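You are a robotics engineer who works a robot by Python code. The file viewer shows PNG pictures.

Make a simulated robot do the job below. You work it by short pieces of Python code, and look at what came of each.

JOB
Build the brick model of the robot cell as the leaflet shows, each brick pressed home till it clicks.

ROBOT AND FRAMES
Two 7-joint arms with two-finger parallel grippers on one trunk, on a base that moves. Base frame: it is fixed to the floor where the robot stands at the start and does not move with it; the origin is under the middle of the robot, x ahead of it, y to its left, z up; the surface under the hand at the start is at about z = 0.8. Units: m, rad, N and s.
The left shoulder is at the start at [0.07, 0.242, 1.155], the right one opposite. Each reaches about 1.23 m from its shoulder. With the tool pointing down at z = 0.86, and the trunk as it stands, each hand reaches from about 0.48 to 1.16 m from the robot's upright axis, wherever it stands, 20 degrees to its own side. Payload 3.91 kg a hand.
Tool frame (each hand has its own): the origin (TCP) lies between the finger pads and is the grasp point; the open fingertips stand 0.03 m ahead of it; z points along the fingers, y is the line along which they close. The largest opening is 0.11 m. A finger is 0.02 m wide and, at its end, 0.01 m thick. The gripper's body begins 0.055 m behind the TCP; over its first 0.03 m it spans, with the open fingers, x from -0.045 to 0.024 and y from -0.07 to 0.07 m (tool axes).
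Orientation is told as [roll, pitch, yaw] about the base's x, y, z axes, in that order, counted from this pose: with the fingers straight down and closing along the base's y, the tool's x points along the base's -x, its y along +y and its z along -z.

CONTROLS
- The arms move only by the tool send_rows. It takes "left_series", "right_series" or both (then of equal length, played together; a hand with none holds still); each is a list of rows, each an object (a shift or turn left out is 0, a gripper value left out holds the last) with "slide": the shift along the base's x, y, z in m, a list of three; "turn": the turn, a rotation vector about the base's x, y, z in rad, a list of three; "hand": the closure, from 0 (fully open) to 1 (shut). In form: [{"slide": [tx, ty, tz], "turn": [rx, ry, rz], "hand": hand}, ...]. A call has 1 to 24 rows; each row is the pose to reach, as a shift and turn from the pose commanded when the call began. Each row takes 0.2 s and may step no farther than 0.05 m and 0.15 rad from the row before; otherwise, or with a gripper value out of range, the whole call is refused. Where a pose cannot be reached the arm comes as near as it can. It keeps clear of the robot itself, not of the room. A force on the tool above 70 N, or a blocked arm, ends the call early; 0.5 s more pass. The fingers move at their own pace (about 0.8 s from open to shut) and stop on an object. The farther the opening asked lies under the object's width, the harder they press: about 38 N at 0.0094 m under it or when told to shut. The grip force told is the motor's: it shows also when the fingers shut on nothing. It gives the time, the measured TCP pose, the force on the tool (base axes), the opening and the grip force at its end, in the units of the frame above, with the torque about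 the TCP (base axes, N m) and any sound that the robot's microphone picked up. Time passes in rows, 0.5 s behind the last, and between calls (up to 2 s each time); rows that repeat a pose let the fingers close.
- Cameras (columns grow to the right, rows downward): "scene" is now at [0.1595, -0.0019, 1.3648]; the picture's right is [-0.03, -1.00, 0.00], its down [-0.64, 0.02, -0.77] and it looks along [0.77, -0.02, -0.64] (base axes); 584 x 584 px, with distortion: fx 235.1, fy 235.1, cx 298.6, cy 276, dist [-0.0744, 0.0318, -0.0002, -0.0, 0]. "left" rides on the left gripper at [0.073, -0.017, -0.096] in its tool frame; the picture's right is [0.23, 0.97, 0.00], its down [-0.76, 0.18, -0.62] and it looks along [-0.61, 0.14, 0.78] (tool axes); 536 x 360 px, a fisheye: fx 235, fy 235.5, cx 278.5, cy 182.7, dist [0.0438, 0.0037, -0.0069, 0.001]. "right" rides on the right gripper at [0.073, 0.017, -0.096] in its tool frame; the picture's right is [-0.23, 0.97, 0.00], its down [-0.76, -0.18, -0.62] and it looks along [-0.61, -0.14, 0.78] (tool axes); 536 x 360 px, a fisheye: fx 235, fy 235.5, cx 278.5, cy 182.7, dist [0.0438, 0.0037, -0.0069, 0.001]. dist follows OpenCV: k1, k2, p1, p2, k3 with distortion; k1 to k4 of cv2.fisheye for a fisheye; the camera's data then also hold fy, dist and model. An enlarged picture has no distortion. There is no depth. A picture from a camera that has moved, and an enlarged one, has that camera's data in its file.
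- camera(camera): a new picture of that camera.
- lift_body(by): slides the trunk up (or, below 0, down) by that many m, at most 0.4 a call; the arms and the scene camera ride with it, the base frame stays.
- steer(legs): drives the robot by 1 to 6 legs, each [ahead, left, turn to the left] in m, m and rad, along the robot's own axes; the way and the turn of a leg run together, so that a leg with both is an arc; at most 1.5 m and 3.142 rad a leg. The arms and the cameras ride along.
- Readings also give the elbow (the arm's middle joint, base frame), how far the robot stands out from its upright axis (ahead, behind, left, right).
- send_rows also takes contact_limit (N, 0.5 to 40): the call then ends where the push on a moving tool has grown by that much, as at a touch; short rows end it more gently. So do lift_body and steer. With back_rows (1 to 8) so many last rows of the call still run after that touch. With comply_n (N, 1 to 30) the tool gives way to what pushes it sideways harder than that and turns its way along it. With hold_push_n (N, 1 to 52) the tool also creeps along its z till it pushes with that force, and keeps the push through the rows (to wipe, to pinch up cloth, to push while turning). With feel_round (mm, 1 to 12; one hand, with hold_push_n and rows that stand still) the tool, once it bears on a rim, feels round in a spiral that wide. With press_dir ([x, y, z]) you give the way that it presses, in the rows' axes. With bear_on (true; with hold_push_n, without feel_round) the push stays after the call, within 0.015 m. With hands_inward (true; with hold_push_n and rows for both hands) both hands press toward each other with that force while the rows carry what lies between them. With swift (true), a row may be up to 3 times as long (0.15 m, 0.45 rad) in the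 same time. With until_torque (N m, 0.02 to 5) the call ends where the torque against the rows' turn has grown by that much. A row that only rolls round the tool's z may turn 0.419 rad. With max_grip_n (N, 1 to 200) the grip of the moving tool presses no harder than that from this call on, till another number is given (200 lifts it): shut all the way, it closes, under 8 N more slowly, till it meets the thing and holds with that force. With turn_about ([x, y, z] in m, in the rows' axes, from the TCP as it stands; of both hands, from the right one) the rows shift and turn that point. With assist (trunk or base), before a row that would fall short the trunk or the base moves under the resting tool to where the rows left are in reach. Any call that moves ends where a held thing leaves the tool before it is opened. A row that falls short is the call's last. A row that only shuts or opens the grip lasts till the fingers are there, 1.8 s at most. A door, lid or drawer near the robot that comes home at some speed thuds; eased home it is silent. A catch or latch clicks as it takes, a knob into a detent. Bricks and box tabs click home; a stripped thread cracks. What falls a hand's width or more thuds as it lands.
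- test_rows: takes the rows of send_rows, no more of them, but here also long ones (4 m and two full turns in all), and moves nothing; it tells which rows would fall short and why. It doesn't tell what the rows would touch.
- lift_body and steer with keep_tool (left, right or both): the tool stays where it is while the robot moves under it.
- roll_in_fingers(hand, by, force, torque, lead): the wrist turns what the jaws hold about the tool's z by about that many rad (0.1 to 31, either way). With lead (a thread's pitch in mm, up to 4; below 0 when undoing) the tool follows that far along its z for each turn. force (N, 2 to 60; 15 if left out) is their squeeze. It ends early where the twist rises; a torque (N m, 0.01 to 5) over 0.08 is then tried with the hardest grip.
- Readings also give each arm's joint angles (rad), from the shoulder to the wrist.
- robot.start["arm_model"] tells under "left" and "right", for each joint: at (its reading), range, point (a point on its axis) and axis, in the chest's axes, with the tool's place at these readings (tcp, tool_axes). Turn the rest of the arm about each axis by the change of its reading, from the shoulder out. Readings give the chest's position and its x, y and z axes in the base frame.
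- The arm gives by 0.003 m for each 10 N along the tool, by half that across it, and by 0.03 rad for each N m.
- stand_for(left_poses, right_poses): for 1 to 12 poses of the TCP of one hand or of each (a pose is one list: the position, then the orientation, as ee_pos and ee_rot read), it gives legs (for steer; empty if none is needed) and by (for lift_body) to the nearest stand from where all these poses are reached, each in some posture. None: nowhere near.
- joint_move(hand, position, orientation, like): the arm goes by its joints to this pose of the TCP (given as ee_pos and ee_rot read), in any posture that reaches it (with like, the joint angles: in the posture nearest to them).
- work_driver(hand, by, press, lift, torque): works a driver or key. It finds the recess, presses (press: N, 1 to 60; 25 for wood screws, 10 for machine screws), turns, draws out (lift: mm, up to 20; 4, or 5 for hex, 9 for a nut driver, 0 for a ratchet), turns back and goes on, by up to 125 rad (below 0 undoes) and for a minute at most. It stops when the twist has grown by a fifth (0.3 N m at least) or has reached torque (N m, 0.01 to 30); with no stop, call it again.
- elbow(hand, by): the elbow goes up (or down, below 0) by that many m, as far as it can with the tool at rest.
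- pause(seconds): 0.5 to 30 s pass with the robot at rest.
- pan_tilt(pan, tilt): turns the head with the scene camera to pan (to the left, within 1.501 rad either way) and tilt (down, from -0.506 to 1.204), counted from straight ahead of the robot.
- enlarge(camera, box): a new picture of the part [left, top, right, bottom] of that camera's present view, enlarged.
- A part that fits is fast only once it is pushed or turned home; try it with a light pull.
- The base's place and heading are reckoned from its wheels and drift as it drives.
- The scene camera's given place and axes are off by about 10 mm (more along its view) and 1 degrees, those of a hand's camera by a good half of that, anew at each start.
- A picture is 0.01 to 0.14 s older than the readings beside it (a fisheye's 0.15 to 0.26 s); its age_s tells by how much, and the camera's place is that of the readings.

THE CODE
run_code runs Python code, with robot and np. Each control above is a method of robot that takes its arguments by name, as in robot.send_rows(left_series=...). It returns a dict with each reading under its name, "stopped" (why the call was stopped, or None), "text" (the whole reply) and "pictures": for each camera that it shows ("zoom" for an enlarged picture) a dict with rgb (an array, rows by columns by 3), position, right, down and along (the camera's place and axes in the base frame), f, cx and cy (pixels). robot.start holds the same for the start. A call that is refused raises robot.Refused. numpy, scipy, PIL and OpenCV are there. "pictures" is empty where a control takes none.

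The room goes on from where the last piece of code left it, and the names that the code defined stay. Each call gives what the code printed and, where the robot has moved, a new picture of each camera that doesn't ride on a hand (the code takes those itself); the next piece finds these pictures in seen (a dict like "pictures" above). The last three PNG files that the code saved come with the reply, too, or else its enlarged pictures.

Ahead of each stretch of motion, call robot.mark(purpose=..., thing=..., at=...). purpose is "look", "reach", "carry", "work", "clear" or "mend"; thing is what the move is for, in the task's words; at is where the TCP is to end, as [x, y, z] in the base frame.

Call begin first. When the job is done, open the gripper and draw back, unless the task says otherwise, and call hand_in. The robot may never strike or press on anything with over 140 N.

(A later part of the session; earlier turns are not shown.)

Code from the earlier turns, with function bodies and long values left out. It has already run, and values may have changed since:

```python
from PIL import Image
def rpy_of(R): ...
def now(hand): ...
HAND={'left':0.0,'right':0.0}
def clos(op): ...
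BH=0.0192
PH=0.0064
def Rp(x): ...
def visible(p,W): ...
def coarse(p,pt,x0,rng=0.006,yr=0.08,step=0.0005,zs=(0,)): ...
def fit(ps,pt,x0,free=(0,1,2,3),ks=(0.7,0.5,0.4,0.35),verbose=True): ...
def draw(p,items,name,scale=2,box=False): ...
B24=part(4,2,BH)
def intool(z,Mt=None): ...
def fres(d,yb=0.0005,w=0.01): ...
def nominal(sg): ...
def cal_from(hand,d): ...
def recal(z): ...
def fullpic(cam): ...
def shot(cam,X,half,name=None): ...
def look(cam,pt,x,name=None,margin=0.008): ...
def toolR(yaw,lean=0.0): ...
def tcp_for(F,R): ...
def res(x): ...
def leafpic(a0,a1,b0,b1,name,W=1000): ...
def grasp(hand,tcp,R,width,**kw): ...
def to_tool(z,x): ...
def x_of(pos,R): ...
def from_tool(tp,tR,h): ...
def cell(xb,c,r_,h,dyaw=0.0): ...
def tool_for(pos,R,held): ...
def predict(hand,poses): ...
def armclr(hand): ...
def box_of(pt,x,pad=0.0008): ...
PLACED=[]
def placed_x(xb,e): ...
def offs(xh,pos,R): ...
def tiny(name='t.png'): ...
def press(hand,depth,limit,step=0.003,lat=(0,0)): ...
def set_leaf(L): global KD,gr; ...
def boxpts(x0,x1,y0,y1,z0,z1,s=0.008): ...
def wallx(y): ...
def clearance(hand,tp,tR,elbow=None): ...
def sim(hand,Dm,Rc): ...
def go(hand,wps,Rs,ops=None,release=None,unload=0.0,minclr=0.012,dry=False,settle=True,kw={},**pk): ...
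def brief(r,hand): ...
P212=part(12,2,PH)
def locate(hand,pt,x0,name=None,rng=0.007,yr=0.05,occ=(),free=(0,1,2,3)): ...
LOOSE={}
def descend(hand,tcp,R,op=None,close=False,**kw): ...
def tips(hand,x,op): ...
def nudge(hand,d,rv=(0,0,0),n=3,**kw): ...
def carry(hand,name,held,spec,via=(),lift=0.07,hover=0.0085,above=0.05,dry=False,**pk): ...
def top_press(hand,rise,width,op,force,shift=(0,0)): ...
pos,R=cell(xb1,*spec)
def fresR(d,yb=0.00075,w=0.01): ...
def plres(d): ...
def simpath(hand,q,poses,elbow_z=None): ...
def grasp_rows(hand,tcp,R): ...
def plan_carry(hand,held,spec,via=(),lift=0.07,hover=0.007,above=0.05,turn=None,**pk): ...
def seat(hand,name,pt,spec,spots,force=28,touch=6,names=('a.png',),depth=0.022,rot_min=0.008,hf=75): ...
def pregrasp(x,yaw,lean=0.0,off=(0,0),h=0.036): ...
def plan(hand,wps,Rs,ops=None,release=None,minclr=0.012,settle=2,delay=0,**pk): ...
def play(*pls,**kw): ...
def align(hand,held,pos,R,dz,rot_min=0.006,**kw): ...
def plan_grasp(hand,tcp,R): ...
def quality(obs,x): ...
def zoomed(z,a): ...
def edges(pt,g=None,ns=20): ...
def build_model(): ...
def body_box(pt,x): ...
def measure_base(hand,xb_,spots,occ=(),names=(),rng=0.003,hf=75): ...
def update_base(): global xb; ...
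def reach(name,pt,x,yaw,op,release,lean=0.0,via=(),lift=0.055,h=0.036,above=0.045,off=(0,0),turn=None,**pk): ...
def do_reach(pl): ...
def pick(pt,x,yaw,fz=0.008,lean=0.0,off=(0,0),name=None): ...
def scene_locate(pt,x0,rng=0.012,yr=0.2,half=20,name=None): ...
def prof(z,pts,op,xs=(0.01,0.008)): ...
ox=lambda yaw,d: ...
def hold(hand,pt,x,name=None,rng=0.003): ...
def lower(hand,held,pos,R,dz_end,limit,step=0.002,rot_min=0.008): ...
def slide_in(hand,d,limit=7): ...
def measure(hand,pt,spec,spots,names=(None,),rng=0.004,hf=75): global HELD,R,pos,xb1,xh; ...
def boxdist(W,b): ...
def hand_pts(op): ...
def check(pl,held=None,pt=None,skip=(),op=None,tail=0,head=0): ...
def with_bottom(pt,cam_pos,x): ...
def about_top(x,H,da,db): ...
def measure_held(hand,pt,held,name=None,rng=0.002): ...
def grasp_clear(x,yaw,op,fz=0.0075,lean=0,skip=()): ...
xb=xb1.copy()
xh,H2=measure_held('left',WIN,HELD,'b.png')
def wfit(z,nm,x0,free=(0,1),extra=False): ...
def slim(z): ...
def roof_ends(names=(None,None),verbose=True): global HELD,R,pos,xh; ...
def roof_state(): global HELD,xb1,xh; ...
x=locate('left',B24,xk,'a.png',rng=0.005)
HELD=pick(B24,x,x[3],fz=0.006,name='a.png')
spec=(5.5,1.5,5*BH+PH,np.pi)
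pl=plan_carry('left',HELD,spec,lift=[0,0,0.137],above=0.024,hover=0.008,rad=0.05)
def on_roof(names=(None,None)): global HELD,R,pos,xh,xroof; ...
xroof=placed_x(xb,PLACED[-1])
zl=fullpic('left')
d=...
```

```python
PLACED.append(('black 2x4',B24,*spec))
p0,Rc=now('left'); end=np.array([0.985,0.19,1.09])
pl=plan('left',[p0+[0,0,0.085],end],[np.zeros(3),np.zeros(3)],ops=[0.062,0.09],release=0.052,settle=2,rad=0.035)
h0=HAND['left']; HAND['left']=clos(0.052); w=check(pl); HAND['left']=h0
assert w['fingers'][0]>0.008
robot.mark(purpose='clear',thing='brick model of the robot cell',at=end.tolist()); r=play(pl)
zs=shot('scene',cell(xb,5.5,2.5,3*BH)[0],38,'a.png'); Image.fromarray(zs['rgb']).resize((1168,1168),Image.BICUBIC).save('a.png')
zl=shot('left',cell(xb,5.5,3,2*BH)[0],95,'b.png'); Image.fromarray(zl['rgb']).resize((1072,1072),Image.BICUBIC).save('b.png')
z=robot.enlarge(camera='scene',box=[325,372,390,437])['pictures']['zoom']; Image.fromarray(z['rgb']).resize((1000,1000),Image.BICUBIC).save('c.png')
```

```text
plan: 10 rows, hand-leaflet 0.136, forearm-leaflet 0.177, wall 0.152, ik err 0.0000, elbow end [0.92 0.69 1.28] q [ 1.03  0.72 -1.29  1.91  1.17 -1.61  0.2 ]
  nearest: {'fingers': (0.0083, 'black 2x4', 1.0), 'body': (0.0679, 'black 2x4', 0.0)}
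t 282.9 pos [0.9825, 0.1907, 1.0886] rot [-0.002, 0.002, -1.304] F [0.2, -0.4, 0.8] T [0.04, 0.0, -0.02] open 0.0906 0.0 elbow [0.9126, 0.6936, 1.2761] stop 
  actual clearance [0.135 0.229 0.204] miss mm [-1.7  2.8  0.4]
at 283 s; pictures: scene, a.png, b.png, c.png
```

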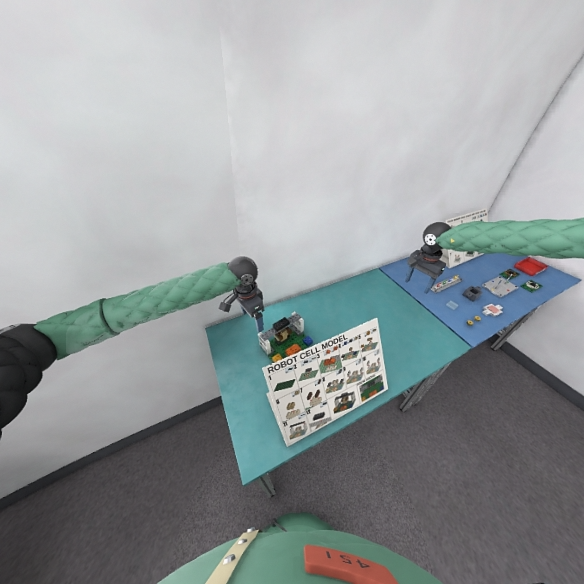

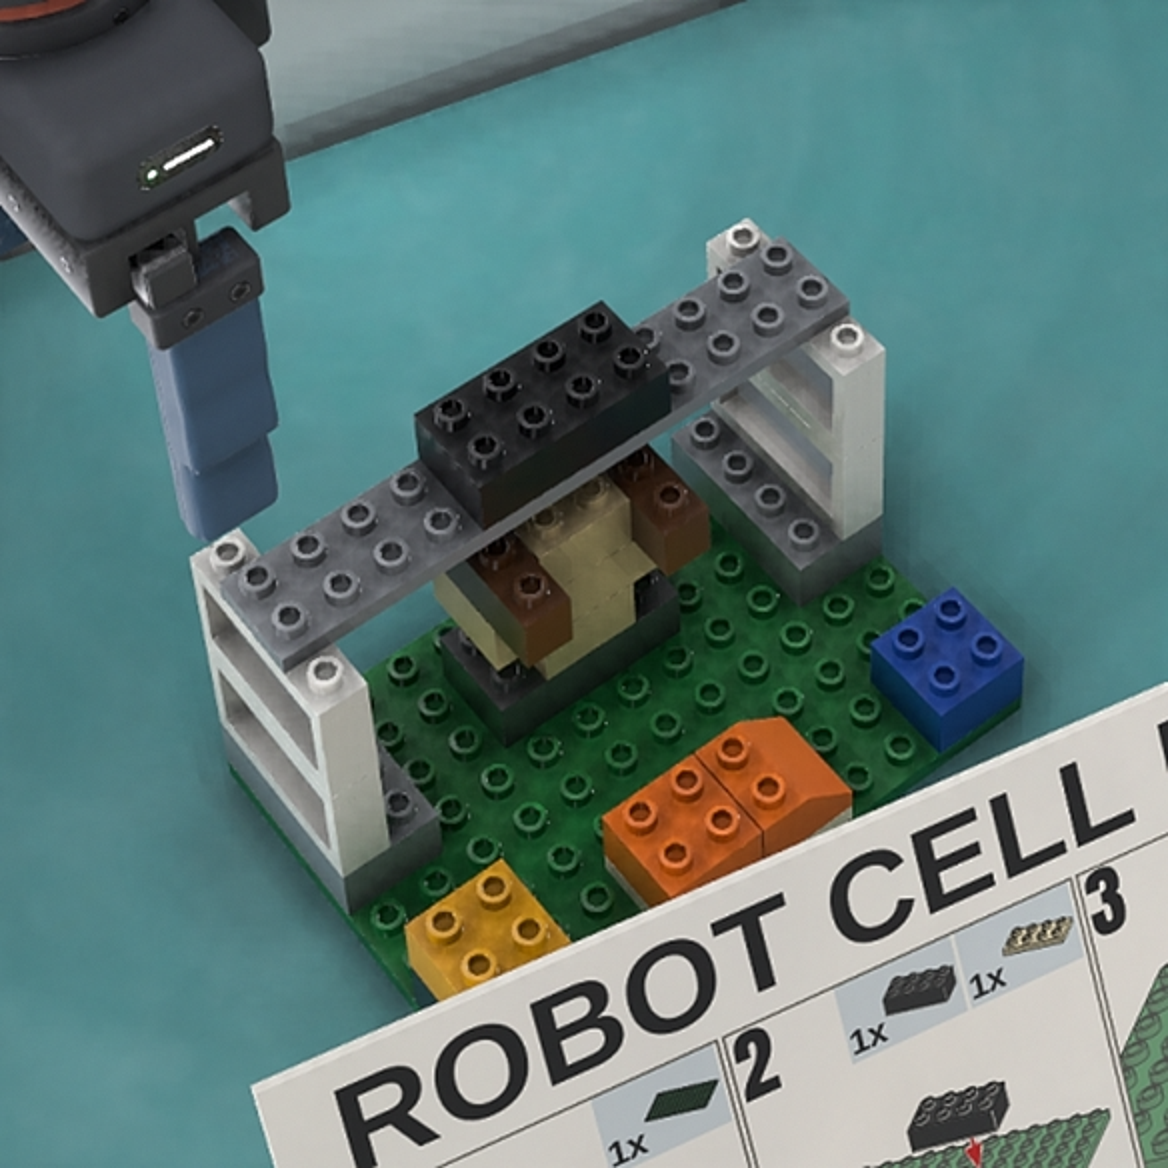

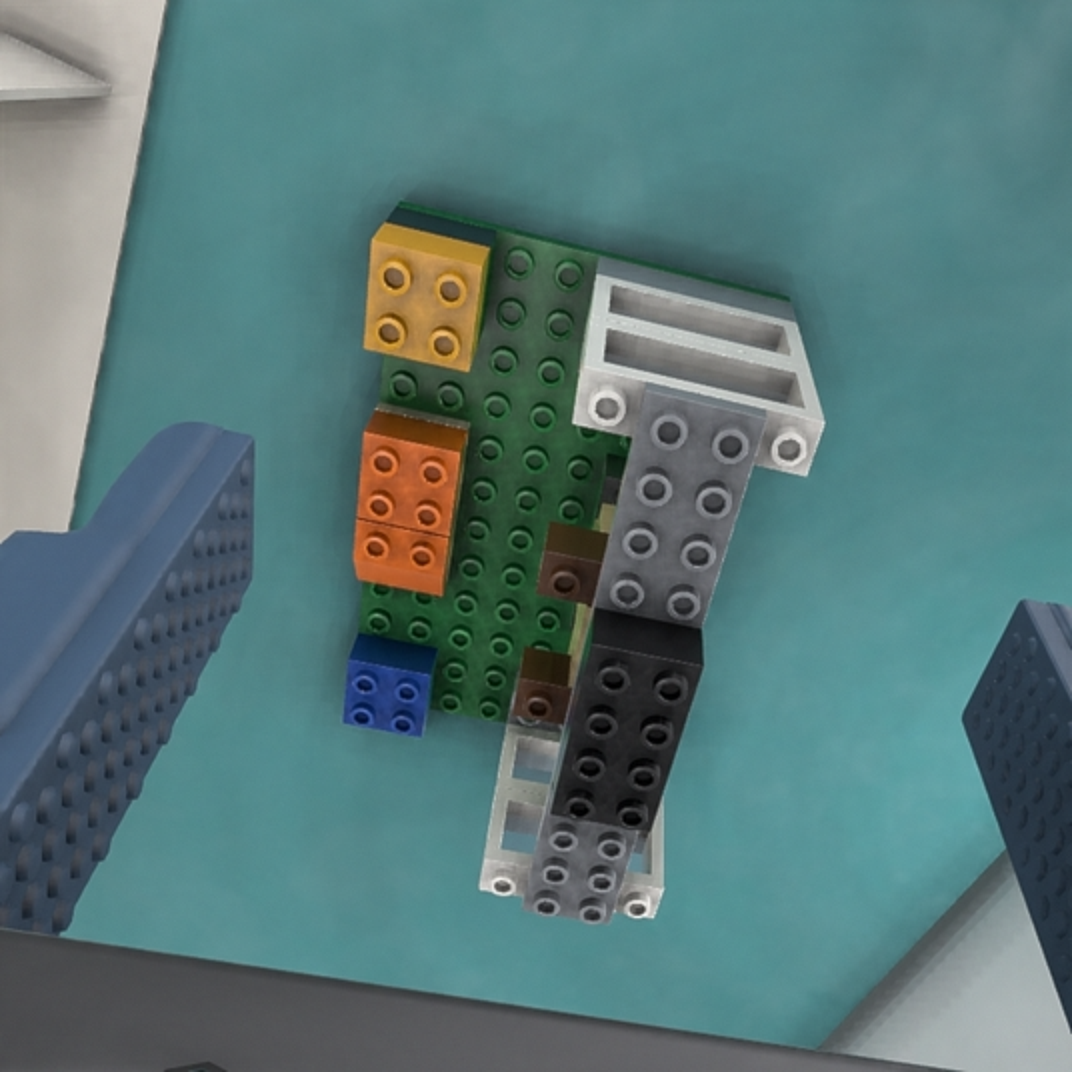

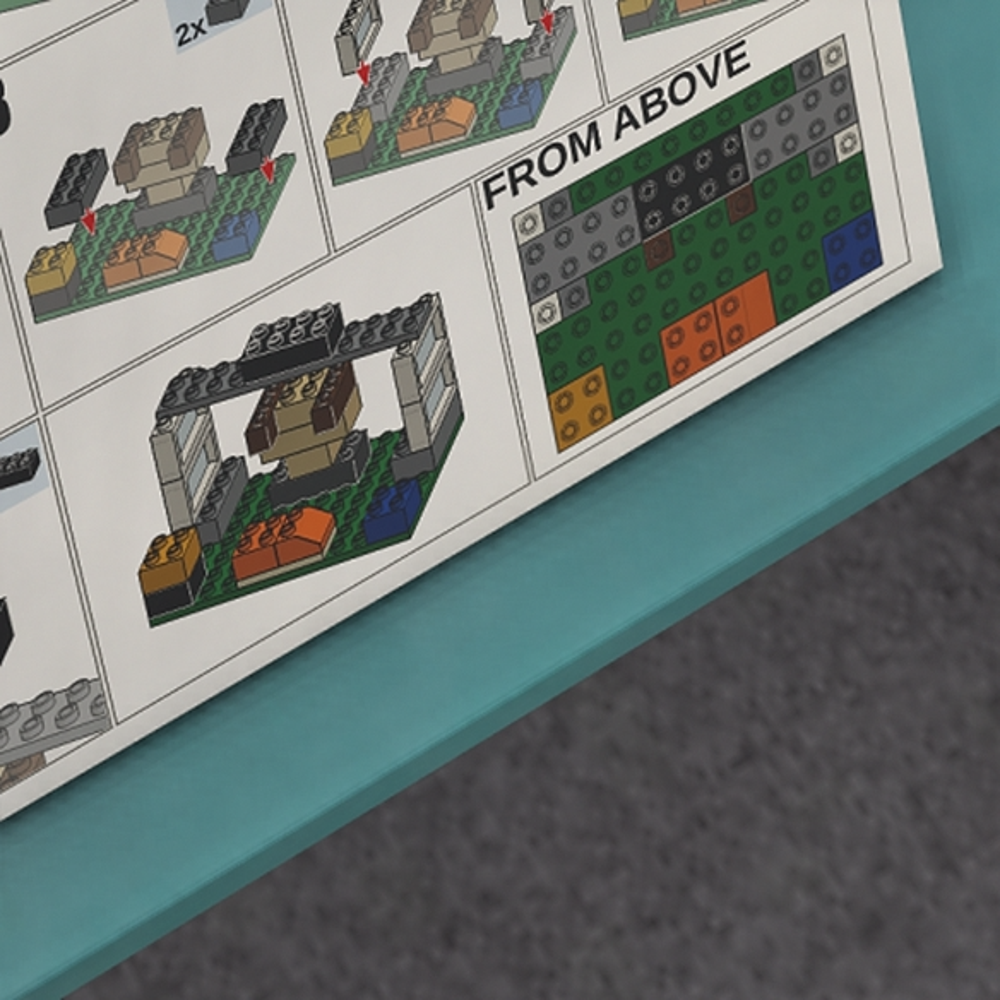

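```python
xf=measure_base('left',xb.copy(),[(2,4,0.03,45),(5.5,4,0.04,45),(9,3.5,0.05,40),(5.5,1.5,0.11,50)],[],rng=0.004)
for e in PLACED:
    if e[0] in ('yellow 2x2','orange 2x2','blue 2x2','win left top','win right top','roof','black 2x4','slope'):
        x0=placed_x(xf,e); z=look('left',e[1],x0,margin=0.004); z['occ']+=[body_box(f[1],placed_x(xf,f)) for f in PLACED if f is not e]
        y,obs=fit(z,e[1],x0,free=(2,),ks=(1.5,1.0,0.7,0.5),verbose=False); print('%-14s height off %.2f mm'%(e[0],(y-x0)[2]*1000),'n',len(obs[0]['idx']))
ims=[]
for c in (0,11):
    z=shot('left',cell(xf,c,1.5,4.6*BH)[0],34 if c==0 else 24); ims.append(np.array(Image.fromarray(z['rgb']).resize((700,700),Image.BICUBIC)))
Image.fromarray(np.hstack(ims)).save('a.png')
```

```text
plate [1.0077 0.0677 0.8011 1.8383 0.0021 0.001 ] quality 0.51
slope          height off 0.15 mm n 100
orange 2x2     height off -0.10 mm n 190
blue 2x2       height off 0.08 mm n 198
yellow 2x2     height off -0.08 mm n 208
win right top  height off 0.22 mm n 106
win left top   height off 0.36 mm n 114
roof           height off 0.00 mm n 631
black 2x4      height off -0.01 mm n 370
at 283 s; pictures: a.png
```

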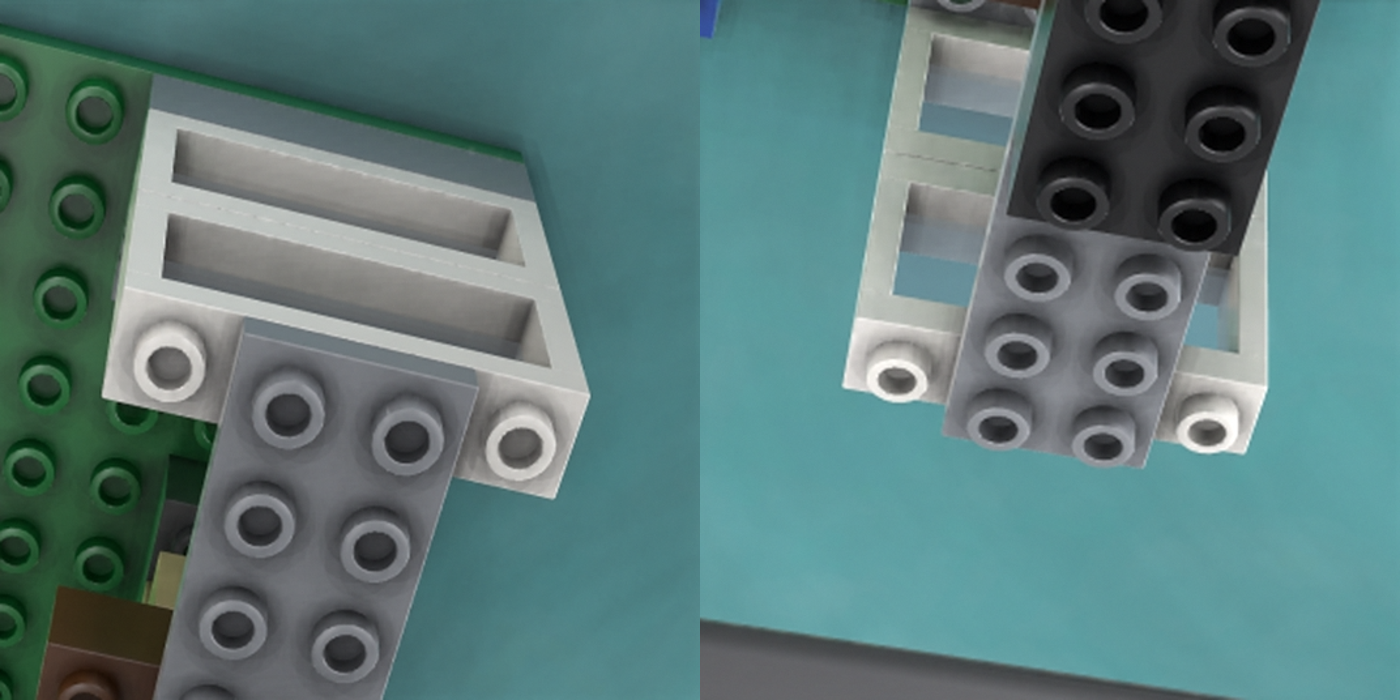

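Request:
hand_in()

```text
Handed in.
```

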